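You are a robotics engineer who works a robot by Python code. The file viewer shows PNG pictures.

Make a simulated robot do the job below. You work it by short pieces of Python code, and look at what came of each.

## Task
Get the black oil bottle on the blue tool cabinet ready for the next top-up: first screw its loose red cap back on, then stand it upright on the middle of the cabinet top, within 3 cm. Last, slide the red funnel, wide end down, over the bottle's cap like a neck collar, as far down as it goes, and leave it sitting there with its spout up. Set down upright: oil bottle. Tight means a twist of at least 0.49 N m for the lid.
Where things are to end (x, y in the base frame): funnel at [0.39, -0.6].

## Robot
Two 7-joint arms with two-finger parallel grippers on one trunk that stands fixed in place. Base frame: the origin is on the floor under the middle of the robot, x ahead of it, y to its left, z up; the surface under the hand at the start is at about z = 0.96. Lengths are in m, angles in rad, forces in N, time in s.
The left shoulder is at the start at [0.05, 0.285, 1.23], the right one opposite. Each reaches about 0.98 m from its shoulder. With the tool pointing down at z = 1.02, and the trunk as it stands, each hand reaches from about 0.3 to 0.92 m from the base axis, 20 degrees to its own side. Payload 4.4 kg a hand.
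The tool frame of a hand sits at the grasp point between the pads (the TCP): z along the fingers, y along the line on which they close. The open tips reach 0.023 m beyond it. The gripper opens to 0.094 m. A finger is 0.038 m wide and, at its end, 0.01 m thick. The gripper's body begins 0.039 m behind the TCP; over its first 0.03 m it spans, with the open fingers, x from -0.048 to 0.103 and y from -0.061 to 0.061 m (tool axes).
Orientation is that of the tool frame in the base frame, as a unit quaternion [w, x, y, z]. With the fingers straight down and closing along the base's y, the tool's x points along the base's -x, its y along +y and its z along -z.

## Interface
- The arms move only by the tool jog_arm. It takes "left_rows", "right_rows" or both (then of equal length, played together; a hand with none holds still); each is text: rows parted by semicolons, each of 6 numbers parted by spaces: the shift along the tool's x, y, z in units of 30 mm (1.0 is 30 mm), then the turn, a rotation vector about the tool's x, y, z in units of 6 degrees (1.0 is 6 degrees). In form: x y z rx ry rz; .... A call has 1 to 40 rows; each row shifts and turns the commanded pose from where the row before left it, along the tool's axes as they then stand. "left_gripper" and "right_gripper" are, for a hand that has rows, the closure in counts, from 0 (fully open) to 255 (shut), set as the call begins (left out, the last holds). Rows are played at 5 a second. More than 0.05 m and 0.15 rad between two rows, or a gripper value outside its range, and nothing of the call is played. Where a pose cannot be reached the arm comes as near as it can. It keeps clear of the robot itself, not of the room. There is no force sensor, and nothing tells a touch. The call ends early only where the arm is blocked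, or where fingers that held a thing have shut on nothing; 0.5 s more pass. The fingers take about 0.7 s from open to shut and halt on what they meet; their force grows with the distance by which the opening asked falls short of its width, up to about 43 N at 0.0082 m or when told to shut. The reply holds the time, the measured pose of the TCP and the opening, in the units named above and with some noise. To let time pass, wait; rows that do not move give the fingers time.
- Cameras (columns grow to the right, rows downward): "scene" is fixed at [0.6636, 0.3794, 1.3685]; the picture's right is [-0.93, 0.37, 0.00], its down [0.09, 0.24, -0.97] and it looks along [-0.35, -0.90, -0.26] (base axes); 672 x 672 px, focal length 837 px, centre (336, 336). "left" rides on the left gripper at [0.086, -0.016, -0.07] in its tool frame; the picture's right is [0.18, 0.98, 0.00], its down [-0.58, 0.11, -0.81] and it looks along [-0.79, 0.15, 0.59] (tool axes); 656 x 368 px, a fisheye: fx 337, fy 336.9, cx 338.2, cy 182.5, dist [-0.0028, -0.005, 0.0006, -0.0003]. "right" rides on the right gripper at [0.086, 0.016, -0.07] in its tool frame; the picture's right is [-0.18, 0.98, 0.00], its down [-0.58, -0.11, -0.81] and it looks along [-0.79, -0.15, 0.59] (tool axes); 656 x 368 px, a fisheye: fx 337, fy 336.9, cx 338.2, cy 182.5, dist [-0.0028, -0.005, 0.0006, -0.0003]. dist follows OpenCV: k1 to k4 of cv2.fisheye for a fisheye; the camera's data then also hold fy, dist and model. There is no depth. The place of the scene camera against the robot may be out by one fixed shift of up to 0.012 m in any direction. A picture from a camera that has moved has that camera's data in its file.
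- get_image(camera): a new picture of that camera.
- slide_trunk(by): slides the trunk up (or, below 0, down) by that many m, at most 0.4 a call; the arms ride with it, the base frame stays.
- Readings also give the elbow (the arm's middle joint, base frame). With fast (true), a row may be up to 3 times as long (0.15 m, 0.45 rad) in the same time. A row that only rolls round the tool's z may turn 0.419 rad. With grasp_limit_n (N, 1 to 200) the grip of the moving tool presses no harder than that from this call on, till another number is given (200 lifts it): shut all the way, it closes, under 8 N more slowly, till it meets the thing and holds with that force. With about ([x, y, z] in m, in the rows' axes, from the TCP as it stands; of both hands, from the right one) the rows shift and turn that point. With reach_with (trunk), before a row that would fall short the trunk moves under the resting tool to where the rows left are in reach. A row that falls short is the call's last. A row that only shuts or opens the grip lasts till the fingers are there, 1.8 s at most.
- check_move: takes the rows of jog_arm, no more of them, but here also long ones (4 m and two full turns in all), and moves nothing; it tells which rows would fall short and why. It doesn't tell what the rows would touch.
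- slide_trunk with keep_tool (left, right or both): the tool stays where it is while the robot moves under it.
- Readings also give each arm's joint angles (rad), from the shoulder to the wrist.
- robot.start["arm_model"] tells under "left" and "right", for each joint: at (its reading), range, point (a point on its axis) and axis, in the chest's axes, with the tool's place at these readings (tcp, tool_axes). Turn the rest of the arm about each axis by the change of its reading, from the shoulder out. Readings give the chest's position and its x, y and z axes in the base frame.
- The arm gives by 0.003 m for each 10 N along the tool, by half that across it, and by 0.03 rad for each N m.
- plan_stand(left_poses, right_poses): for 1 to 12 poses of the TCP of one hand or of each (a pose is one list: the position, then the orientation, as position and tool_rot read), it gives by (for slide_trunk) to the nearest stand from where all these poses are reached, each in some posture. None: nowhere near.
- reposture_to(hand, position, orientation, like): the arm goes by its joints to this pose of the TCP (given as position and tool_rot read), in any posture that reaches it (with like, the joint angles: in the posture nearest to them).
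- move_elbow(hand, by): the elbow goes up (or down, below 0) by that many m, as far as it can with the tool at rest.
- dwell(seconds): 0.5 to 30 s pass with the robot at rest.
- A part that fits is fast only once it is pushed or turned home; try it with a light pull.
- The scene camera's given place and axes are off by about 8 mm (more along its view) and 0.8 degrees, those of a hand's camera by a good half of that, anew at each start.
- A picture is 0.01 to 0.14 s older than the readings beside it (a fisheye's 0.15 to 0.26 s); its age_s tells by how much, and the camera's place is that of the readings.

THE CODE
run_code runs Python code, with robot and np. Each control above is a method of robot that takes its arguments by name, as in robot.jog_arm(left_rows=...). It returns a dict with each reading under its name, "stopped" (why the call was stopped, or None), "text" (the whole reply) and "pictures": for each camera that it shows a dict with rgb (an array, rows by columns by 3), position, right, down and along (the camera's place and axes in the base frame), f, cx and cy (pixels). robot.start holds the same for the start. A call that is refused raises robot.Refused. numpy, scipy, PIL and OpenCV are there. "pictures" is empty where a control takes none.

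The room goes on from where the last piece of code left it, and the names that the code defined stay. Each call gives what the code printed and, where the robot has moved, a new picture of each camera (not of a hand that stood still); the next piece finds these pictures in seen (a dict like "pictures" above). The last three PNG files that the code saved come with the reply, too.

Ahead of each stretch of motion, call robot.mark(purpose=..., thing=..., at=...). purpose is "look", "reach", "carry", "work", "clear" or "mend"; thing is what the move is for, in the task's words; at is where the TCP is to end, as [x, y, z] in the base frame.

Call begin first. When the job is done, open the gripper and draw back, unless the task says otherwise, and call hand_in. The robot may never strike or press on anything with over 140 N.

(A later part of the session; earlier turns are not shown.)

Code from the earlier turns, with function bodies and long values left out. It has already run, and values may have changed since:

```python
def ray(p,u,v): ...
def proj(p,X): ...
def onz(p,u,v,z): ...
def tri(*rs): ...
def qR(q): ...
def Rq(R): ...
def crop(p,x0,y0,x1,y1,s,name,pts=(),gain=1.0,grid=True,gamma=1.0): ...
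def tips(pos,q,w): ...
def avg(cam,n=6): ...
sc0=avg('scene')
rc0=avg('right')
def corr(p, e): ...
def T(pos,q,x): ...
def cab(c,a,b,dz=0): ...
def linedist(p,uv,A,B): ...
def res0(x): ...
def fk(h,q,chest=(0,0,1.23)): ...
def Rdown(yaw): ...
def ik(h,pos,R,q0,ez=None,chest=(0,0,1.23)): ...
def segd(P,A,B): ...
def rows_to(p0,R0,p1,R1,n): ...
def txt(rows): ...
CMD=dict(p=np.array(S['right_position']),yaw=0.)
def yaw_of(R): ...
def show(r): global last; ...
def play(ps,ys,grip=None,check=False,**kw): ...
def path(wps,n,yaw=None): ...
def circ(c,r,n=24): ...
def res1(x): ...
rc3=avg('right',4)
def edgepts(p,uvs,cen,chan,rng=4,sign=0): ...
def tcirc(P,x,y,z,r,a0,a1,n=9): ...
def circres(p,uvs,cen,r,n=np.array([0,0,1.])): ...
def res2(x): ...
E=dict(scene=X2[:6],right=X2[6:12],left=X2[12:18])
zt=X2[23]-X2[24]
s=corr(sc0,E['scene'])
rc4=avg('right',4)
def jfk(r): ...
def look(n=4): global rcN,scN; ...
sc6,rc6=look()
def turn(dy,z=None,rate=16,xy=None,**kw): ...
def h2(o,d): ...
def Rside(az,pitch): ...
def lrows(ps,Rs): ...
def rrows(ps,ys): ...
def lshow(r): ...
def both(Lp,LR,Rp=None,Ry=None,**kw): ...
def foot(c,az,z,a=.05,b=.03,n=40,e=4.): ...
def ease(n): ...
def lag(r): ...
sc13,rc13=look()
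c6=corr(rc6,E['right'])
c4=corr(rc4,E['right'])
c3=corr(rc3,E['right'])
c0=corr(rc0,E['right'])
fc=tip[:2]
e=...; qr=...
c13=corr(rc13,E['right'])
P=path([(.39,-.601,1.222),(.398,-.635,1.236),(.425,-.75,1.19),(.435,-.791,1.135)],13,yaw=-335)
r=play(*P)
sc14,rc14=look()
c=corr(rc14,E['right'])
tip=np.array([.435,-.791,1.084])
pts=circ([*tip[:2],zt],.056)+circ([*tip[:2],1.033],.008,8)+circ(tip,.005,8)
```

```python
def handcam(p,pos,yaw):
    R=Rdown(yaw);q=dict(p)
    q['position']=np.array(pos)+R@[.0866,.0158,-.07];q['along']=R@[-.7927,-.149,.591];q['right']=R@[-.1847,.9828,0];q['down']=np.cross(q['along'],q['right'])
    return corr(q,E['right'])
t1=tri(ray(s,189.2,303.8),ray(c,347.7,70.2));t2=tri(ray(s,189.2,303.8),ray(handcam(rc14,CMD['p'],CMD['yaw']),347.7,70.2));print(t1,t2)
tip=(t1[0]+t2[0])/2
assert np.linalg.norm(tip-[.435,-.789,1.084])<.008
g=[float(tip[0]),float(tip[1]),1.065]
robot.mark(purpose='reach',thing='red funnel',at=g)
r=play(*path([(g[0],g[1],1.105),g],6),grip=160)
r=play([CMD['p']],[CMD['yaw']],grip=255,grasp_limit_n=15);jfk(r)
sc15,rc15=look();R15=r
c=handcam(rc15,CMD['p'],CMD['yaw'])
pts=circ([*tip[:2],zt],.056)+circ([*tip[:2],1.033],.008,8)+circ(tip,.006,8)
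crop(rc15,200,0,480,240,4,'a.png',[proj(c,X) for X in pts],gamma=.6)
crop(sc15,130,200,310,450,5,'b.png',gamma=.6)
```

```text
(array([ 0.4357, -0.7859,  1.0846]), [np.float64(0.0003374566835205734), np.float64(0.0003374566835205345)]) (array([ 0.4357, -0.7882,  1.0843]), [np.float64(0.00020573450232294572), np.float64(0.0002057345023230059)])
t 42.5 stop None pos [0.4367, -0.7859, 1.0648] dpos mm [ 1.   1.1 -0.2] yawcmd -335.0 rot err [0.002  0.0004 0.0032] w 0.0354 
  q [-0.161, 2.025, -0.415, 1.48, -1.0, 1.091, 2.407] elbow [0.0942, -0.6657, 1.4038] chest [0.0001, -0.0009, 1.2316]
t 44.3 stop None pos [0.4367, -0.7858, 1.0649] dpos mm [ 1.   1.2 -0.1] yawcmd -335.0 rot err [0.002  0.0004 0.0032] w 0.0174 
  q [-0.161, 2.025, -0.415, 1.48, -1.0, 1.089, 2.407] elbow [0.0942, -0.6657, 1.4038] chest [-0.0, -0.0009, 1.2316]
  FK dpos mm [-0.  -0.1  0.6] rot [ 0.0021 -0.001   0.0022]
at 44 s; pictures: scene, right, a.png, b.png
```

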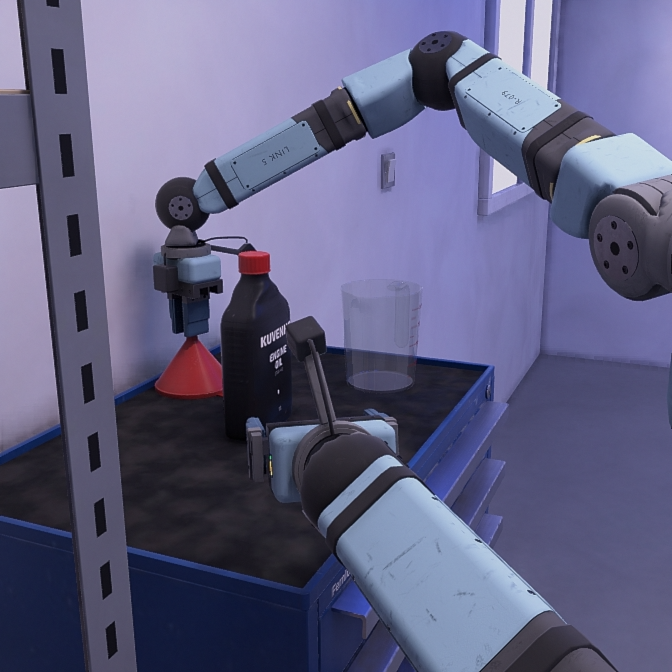

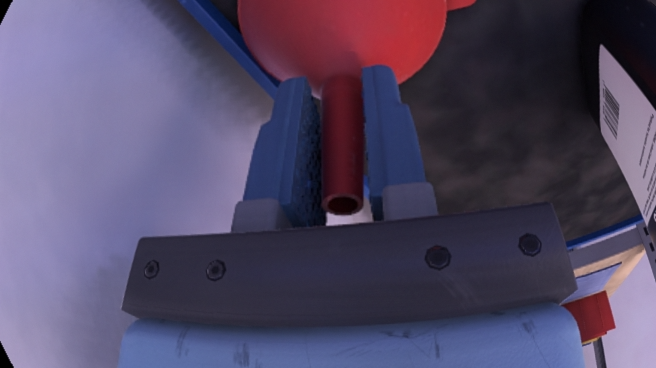

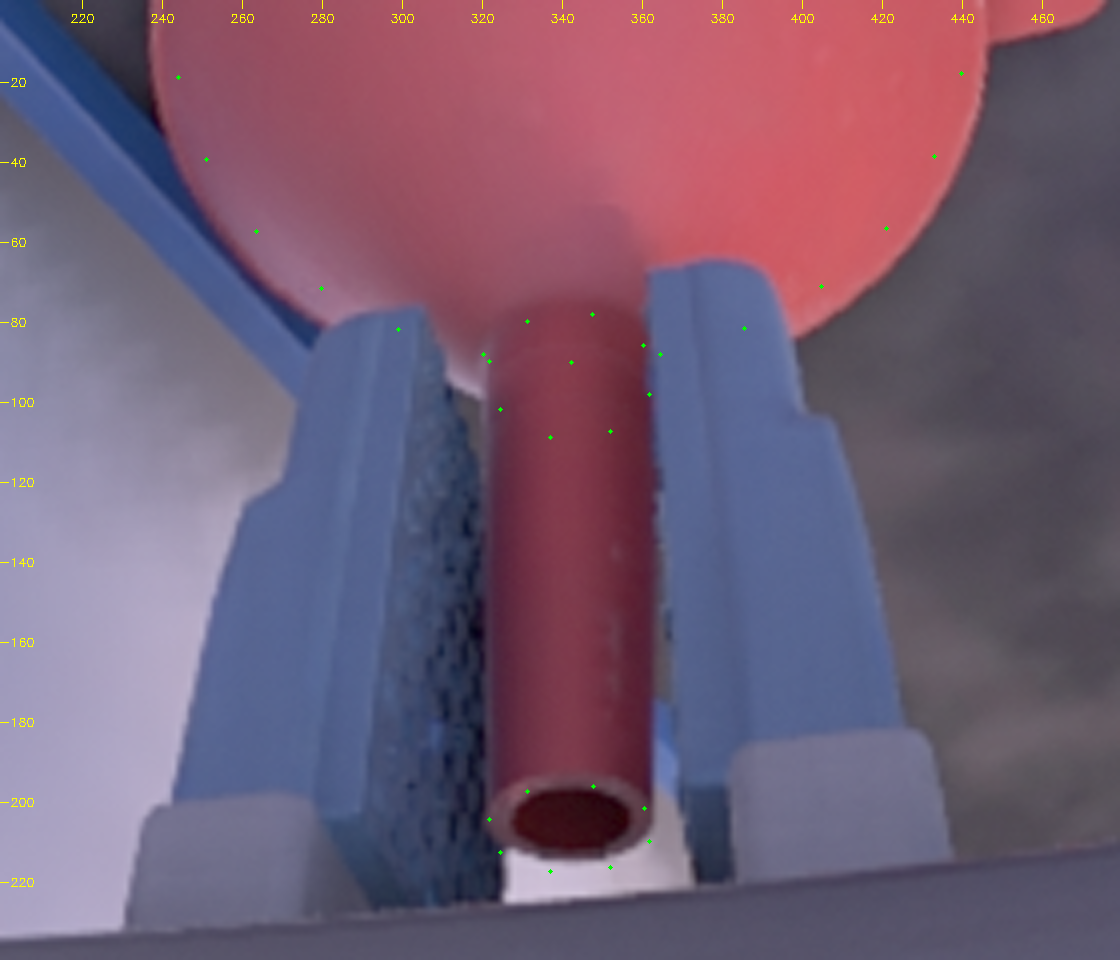

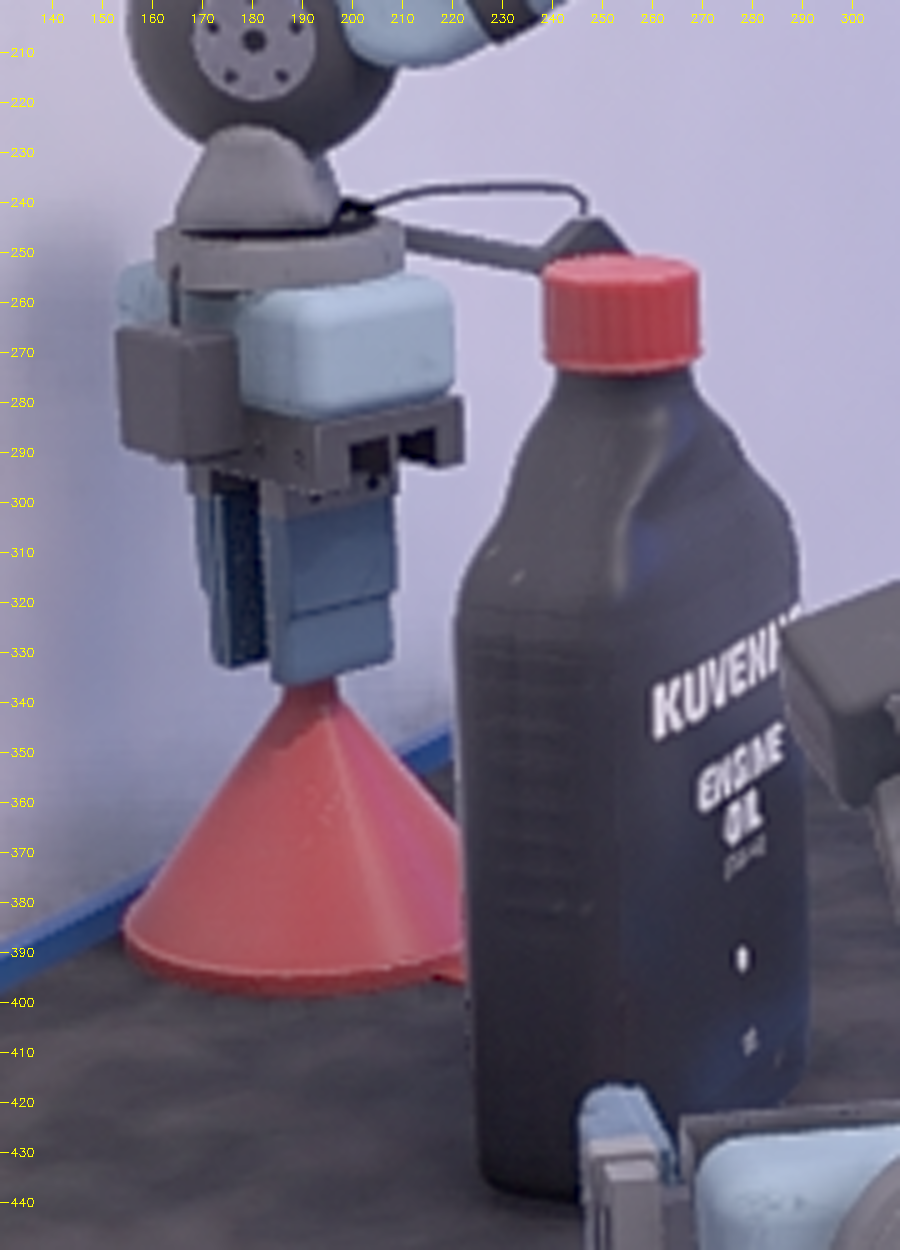

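```python
robot.mark(purpose='carry',thing='red funnel',at=[.389,-.599,1.24])
P=path([(.435,-.785,1.16),(.43,-.762,1.275),(.415,-.70,1.324),(.398,-.635,1.323),(.3893,-.5995,1.308)],17)
print(P[0],play(*P,check=True))
r=play(*P);jfk(r)
sc16,rc16=look();R16=r
pts=circ(CMD['p']-[0,0,.106],.058)+circ((.389,-.599,1.1855),.019)
crop(sc16,180,110,330,330,5,'b.png',[proj(s,X) for X in pts],gamma=.6)
crop(rc16,200,0,480,240,4,'a.png',gamma=.6)
```

```text
[[ 0.4357 -0.787   1.0739]
 [ 0.4357 -0.7869  1.0884]
 [ 0.4355 -0.7866  1.1075]
 [ 0.4353 -0.786   1.1306]
 [ 0.435  -0.7851  1.1569]
 [ 0.4345 -0.783   1.1866]
 [ 0.4335 -0.7781  1.2191]
 [ 0.4319 -0.7706  1.2508]
 [ 0.4297 -0.7607  1.2776]
 [ 0.4249 -0.7404  1.3034]
 [ 0.4182 -0.7127  1.3215]
 [ 0.4115 -0.6865  1.324 ]
 [ 0.4046 -0.6604  1.3236]
 [ 0.3987 -0.6376  1.3231]
 [ 0.3943 -0.6201  1.3193]
 [ 0.3912 -0.6073  1.3126]
 [ 0.3893 -0.5995  1.308 ]] every row is in reach
t 48.2 stop None pos [0.3884, -0.6003, 1.3077] dpos mm [-0.9 -0.8 -0.3] yawcmd -335.0 rot err [ 0.0004 -0.002   0.0032] w 0.0173 
  q [0.255, 2.384, -0.321, 1.868, -0.805, 1.393, 2.684] elbow [-0.0084, -0.5788, 1.5267] chest [-0.0001, -0.001, 1.2313]
  FK dpos mm [-1.3 -1.1 -0.4] rot [0.0018 0.0008 0.0027]
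at 48 s; pictures: scene, right, b.png, a.png
```

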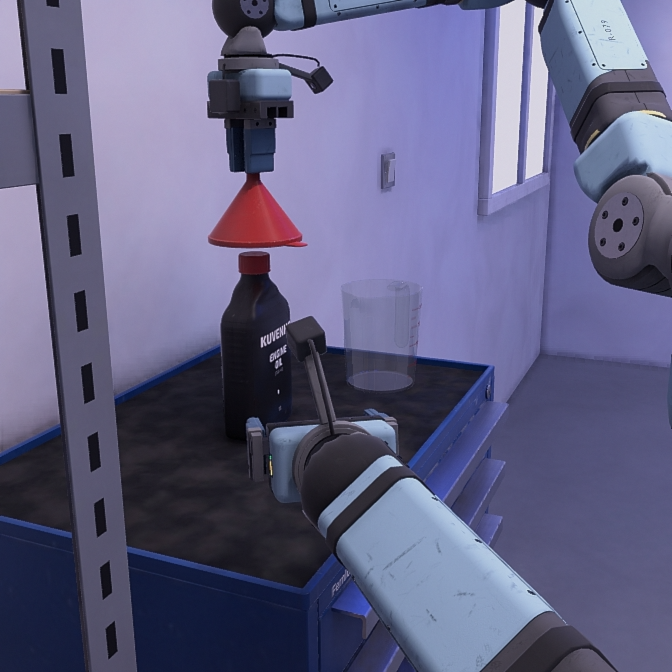

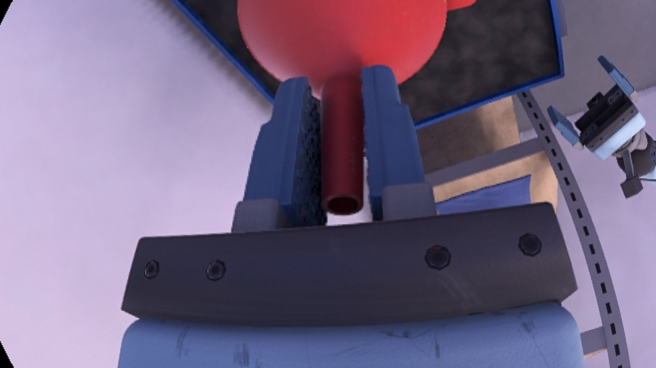

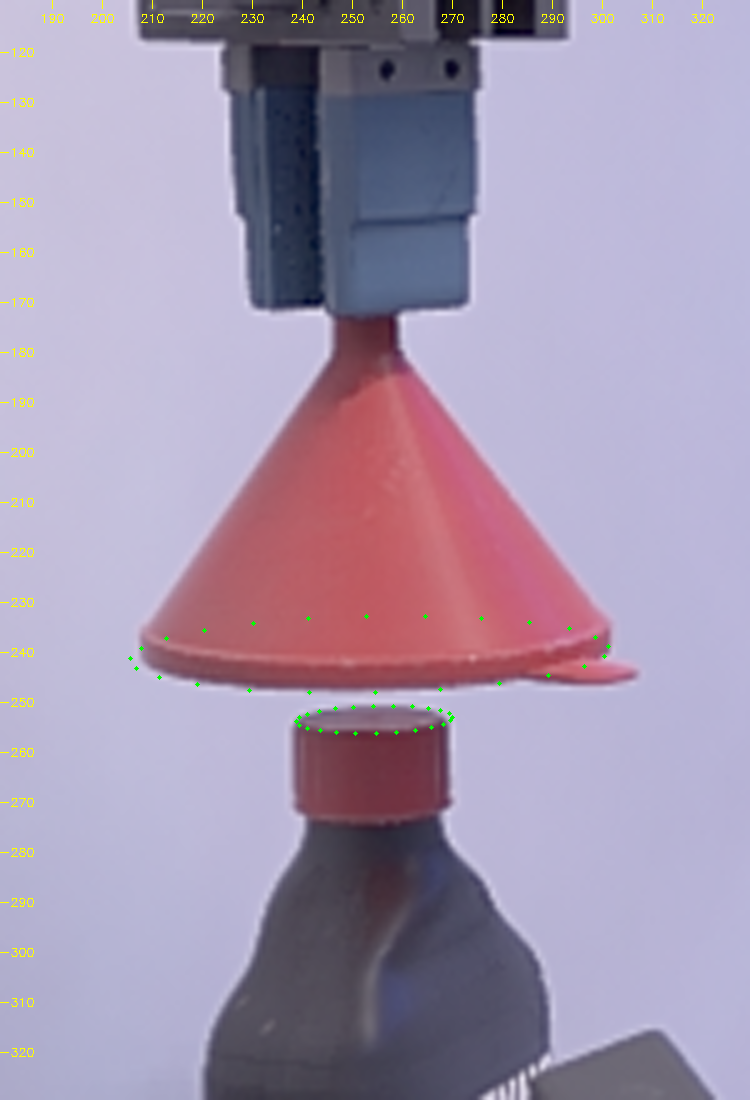

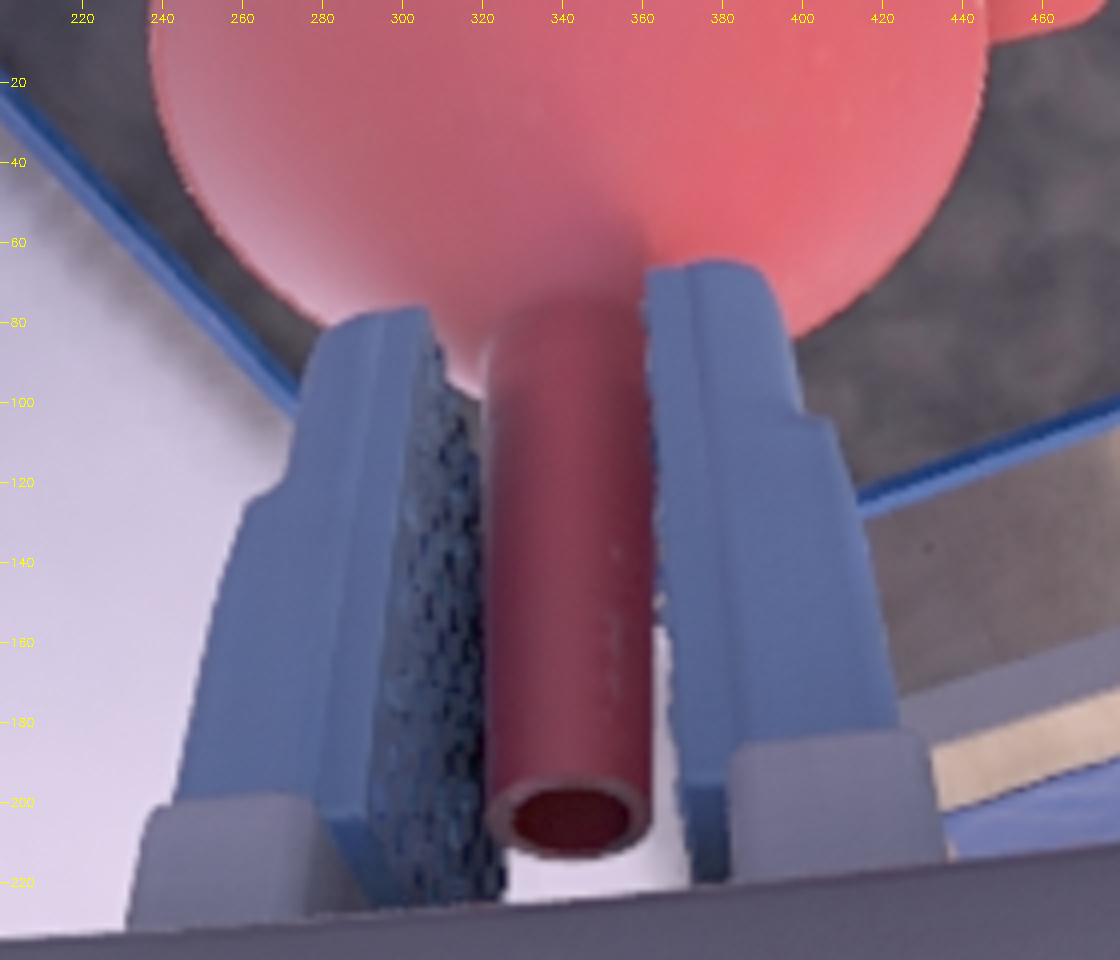

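```python
robot.mark(purpose='carry',thing='red funnel',at=[.39,-.599,1.236])
def zerr(r):
    p,_,_=fk('right',r['right_joint angles'],np.array(r['chest position']))
    return (p[2]+r['right_position'][2])/2-CMD['p'][2]
xy=(.3903,-.599)
r=play(*path([(*xy,1.254)],6));jfk(r)
for z in(1.247,1.241,1.236,1.232,1.228):
    if zerr(r)>.0017 or r['stopped']: break
    z0=CMD['p'][2];r=play([(*xy,(z0+z)/2),(*xy,z)],[CMD['yaw']]*2);jfk(r);print('zerr',zerr(r))
sc17,rc17=look();R17=r
crop(sc17,180,150,330,370,5,'b.png',gamma=.6)
crop(rc17,200,0,480,240,4,'a.png',gamma=.6)
```

```text
t 49.7 stop None pos [0.3889, -0.5978, 1.2523] dpos mm [-1.4  1.2 -1.7] yawcmd -335.0 rot err [0.002  0.0004 0.0051] w 0.0173 
  q [0.23, 2.349, -0.377, 1.939, -0.862, 1.281, 2.717] elbow [0.0038, -0.5911, 1.5181] chest [-0.0, -0.0009, 1.2313]
  FK dpos mm [-1.2  0.1 -0.7] rot [0.0021 0.0008 0.0035]
t 50.3 stop None pos [0.3892, -0.5991, 1.2478] dpos mm [-1.1 -0.1  0.8] yawcmd -335.0 rot err [0.002  0.0004 0.0032] w 0.0173 
  q [0.227, 2.344, -0.386, 1.944, -0.871, 1.269, 2.719] elbow [0.0056, -0.5905, 1.5175] chest [0.0001, -0.001, 1.2313]
  FK dpos mm [-1.4 -1.5 -0.2] rot [0.001  0.0013 0.0028]
zerr 0.00031801666434838616
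t 51.1 stop None pos [0.3902, -0.5983, 1.2418] dpos mm [-0.1  0.7  0.8] yawcmd -335.0 rot err [ 0.0004 -0.002   0.0032] w 0.0173 
  q [0.223, 2.339, -0.391, 1.951, -0.878, 1.255, 2.723] elbow [0.005, -0.5926, 1.5171] chest [-0.0, -0.0007, 1.2313]
  FK dpos mm [-1.  -0.7 -0.3] rot [ 0.0018 -0.0007  0.0037]
zerr 0.0002678941724929551
t 51.8 stop None pos [0.389, -0.5984, 1.2389] dpos mm [-1.3  0.6  2.9] yawcmd -335.0 rot err [ 0.0004 -0.002   0.0012] w 0.0173 
  q [0.22, 2.339, -0.393, 1.953, -0.881, 1.248, 2.726] elbow [0.0074, -0.591, 1.5166] chest [-0.0004, -0.0003, 1.2314]
  FK dpos mm [-1.  -0.5  2.7] rot [-0.0001 -0.002   0.0018]
zerr 0.002818788583083043
at 52 s; pictures: scene, right, b.png, a.png
```

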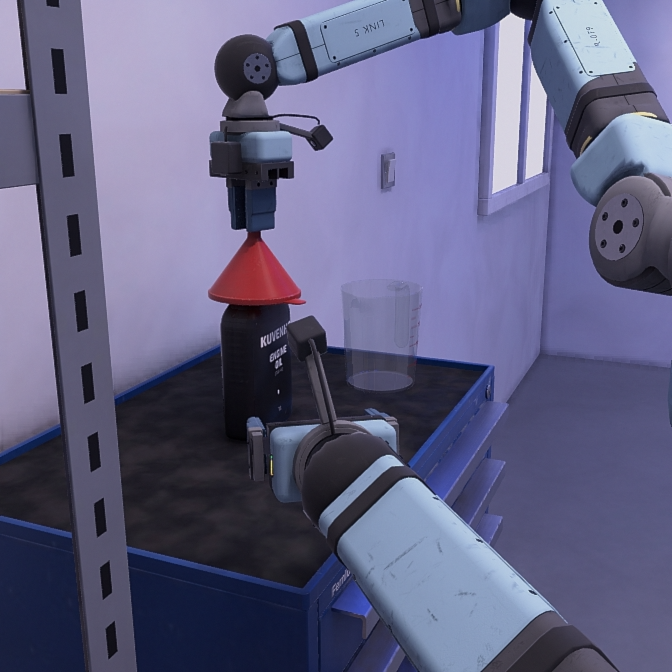

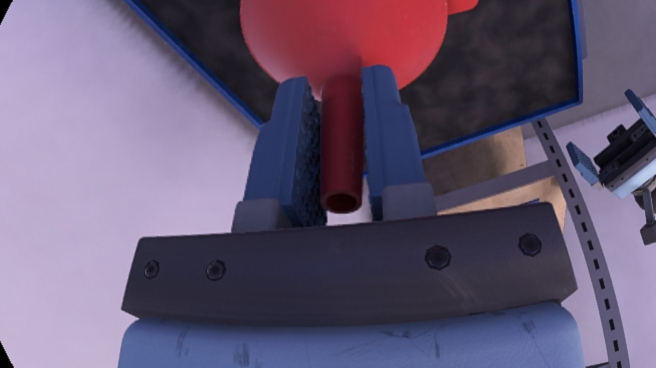

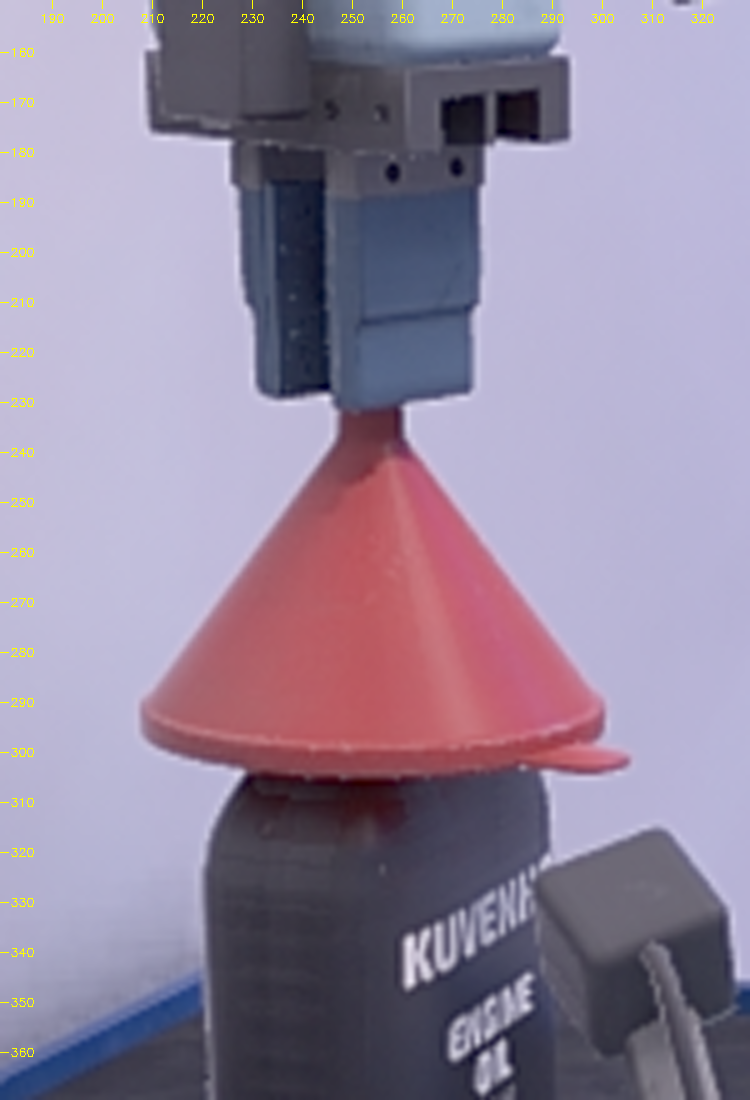

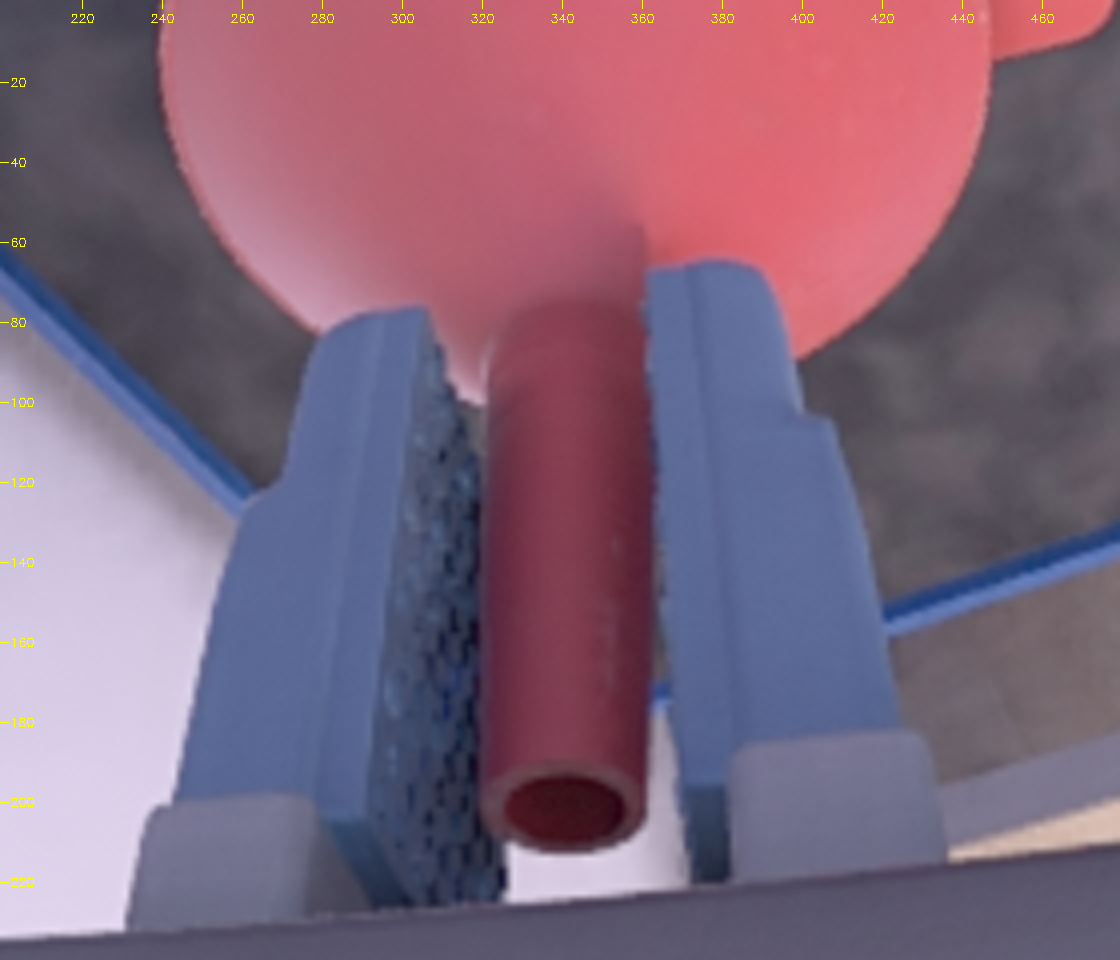

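```python
robot.mark(purpose='clear',thing='red funnel',at=[.375,-.55,1.37])
r=play([CMD['p']],[CMD['yaw']],grip=0,grasp_limit_n=200)
assert r['right_gripper_width']>.05
P=path([(.39,-.598,1.31),(.375,-.55,1.37)],8)
r=play(*P)
sc18,rc18=look();R18=r
crop(sc18,180,170,330,450,4,'b.png',[proj(s,(.39,-.6,z)) for z in(1.259,1.207,1.133,zt)],gamma=.6)
d=dict(sc18);d['rgb']=np.concatenate([p['rgb'][265:400,335:435] for p in(sc0,sc18)],1)
crop(d,0,0,200,135,5,'a.png',grid=False)
```

```text
t 52.8 stop None pos [0.3893, -0.5989, 1.2344] dpos mm [-1.   0.1 -1.6] yawcmd -335.0 rot err [ 0.0004 -0.002   0.0012] w 0.0936 
  q [0.225, 2.33, -0.393, 1.957, -0.892, 1.251, 2.735] elbow [0.0045, -0.5969, 1.5085] chest [-0.0003, 0.0, 1.2298]
t 54.9 stop None pos [0.374, -0.5506, 1.3706] dpos mm [-1.  -0.6  0.6] yawcmd -335.0 rot err [ 0.0004 -0.002   0.0012] w 0.0936 
  q [0.307, 2.421, -0.182, 1.88, -0.742, 1.527, 2.775] elbow [-0.0275, -0.5655, 1.5342] chest [-0.0003, 0.0002, 1.2298]
at 55 s; pictures: scene, right, b.png, a.png
```

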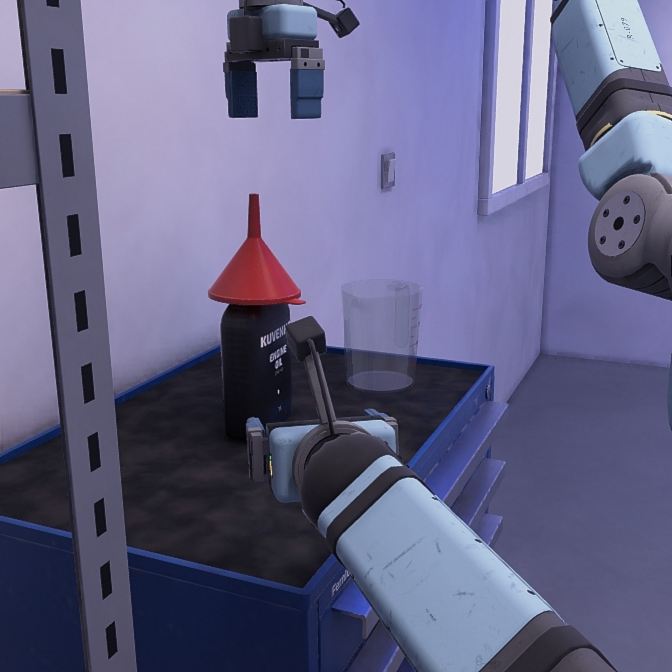

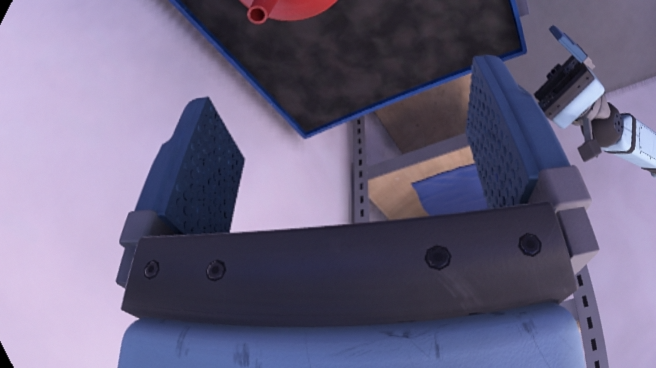

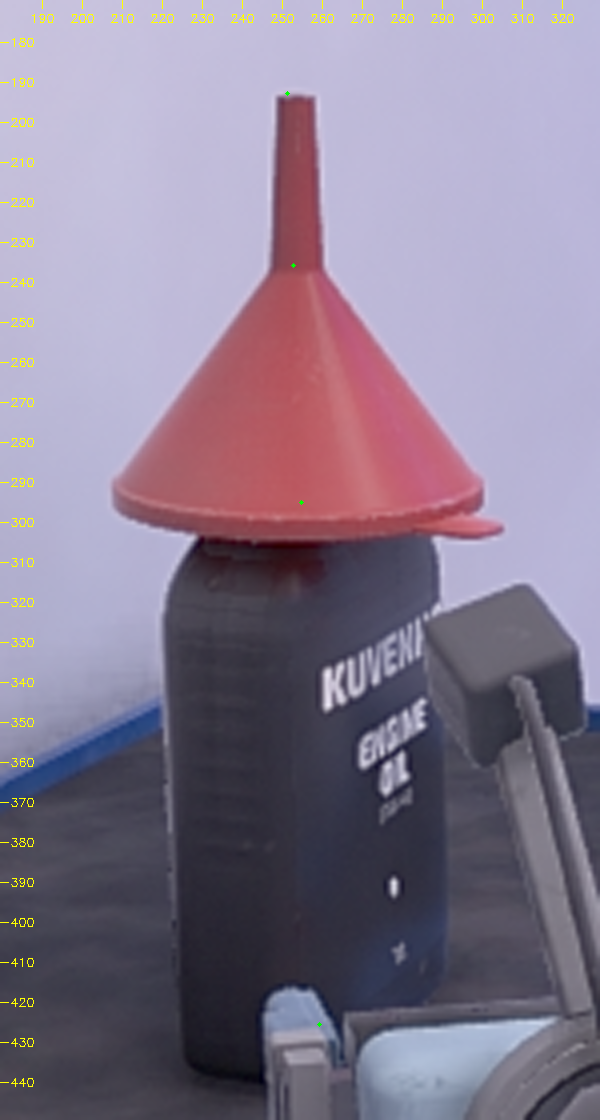

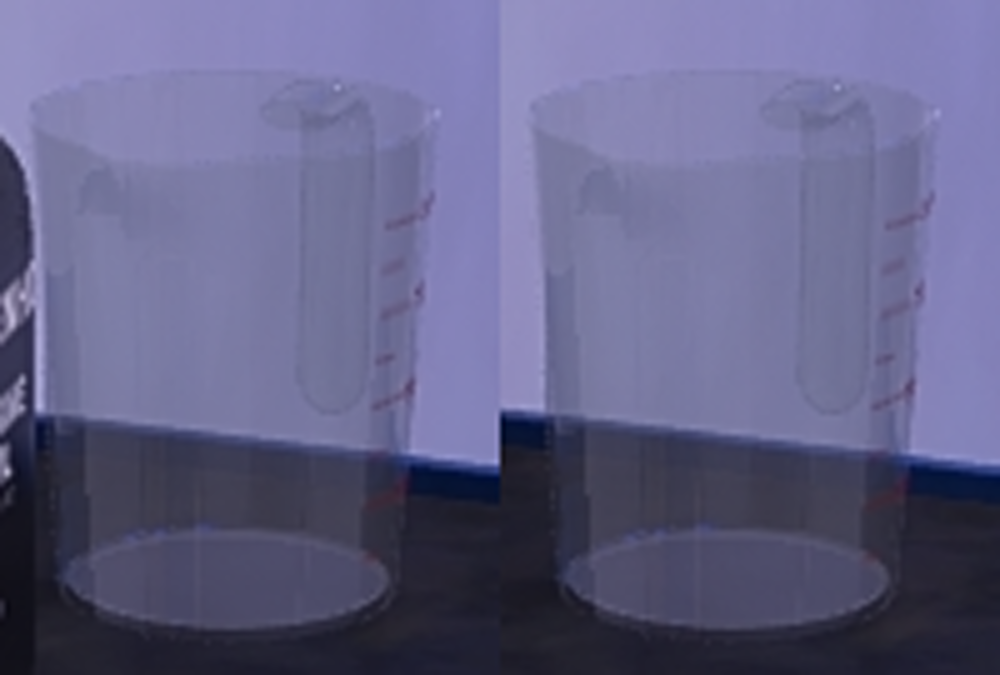

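Request:
hand_in()

```text
Handed in.
```

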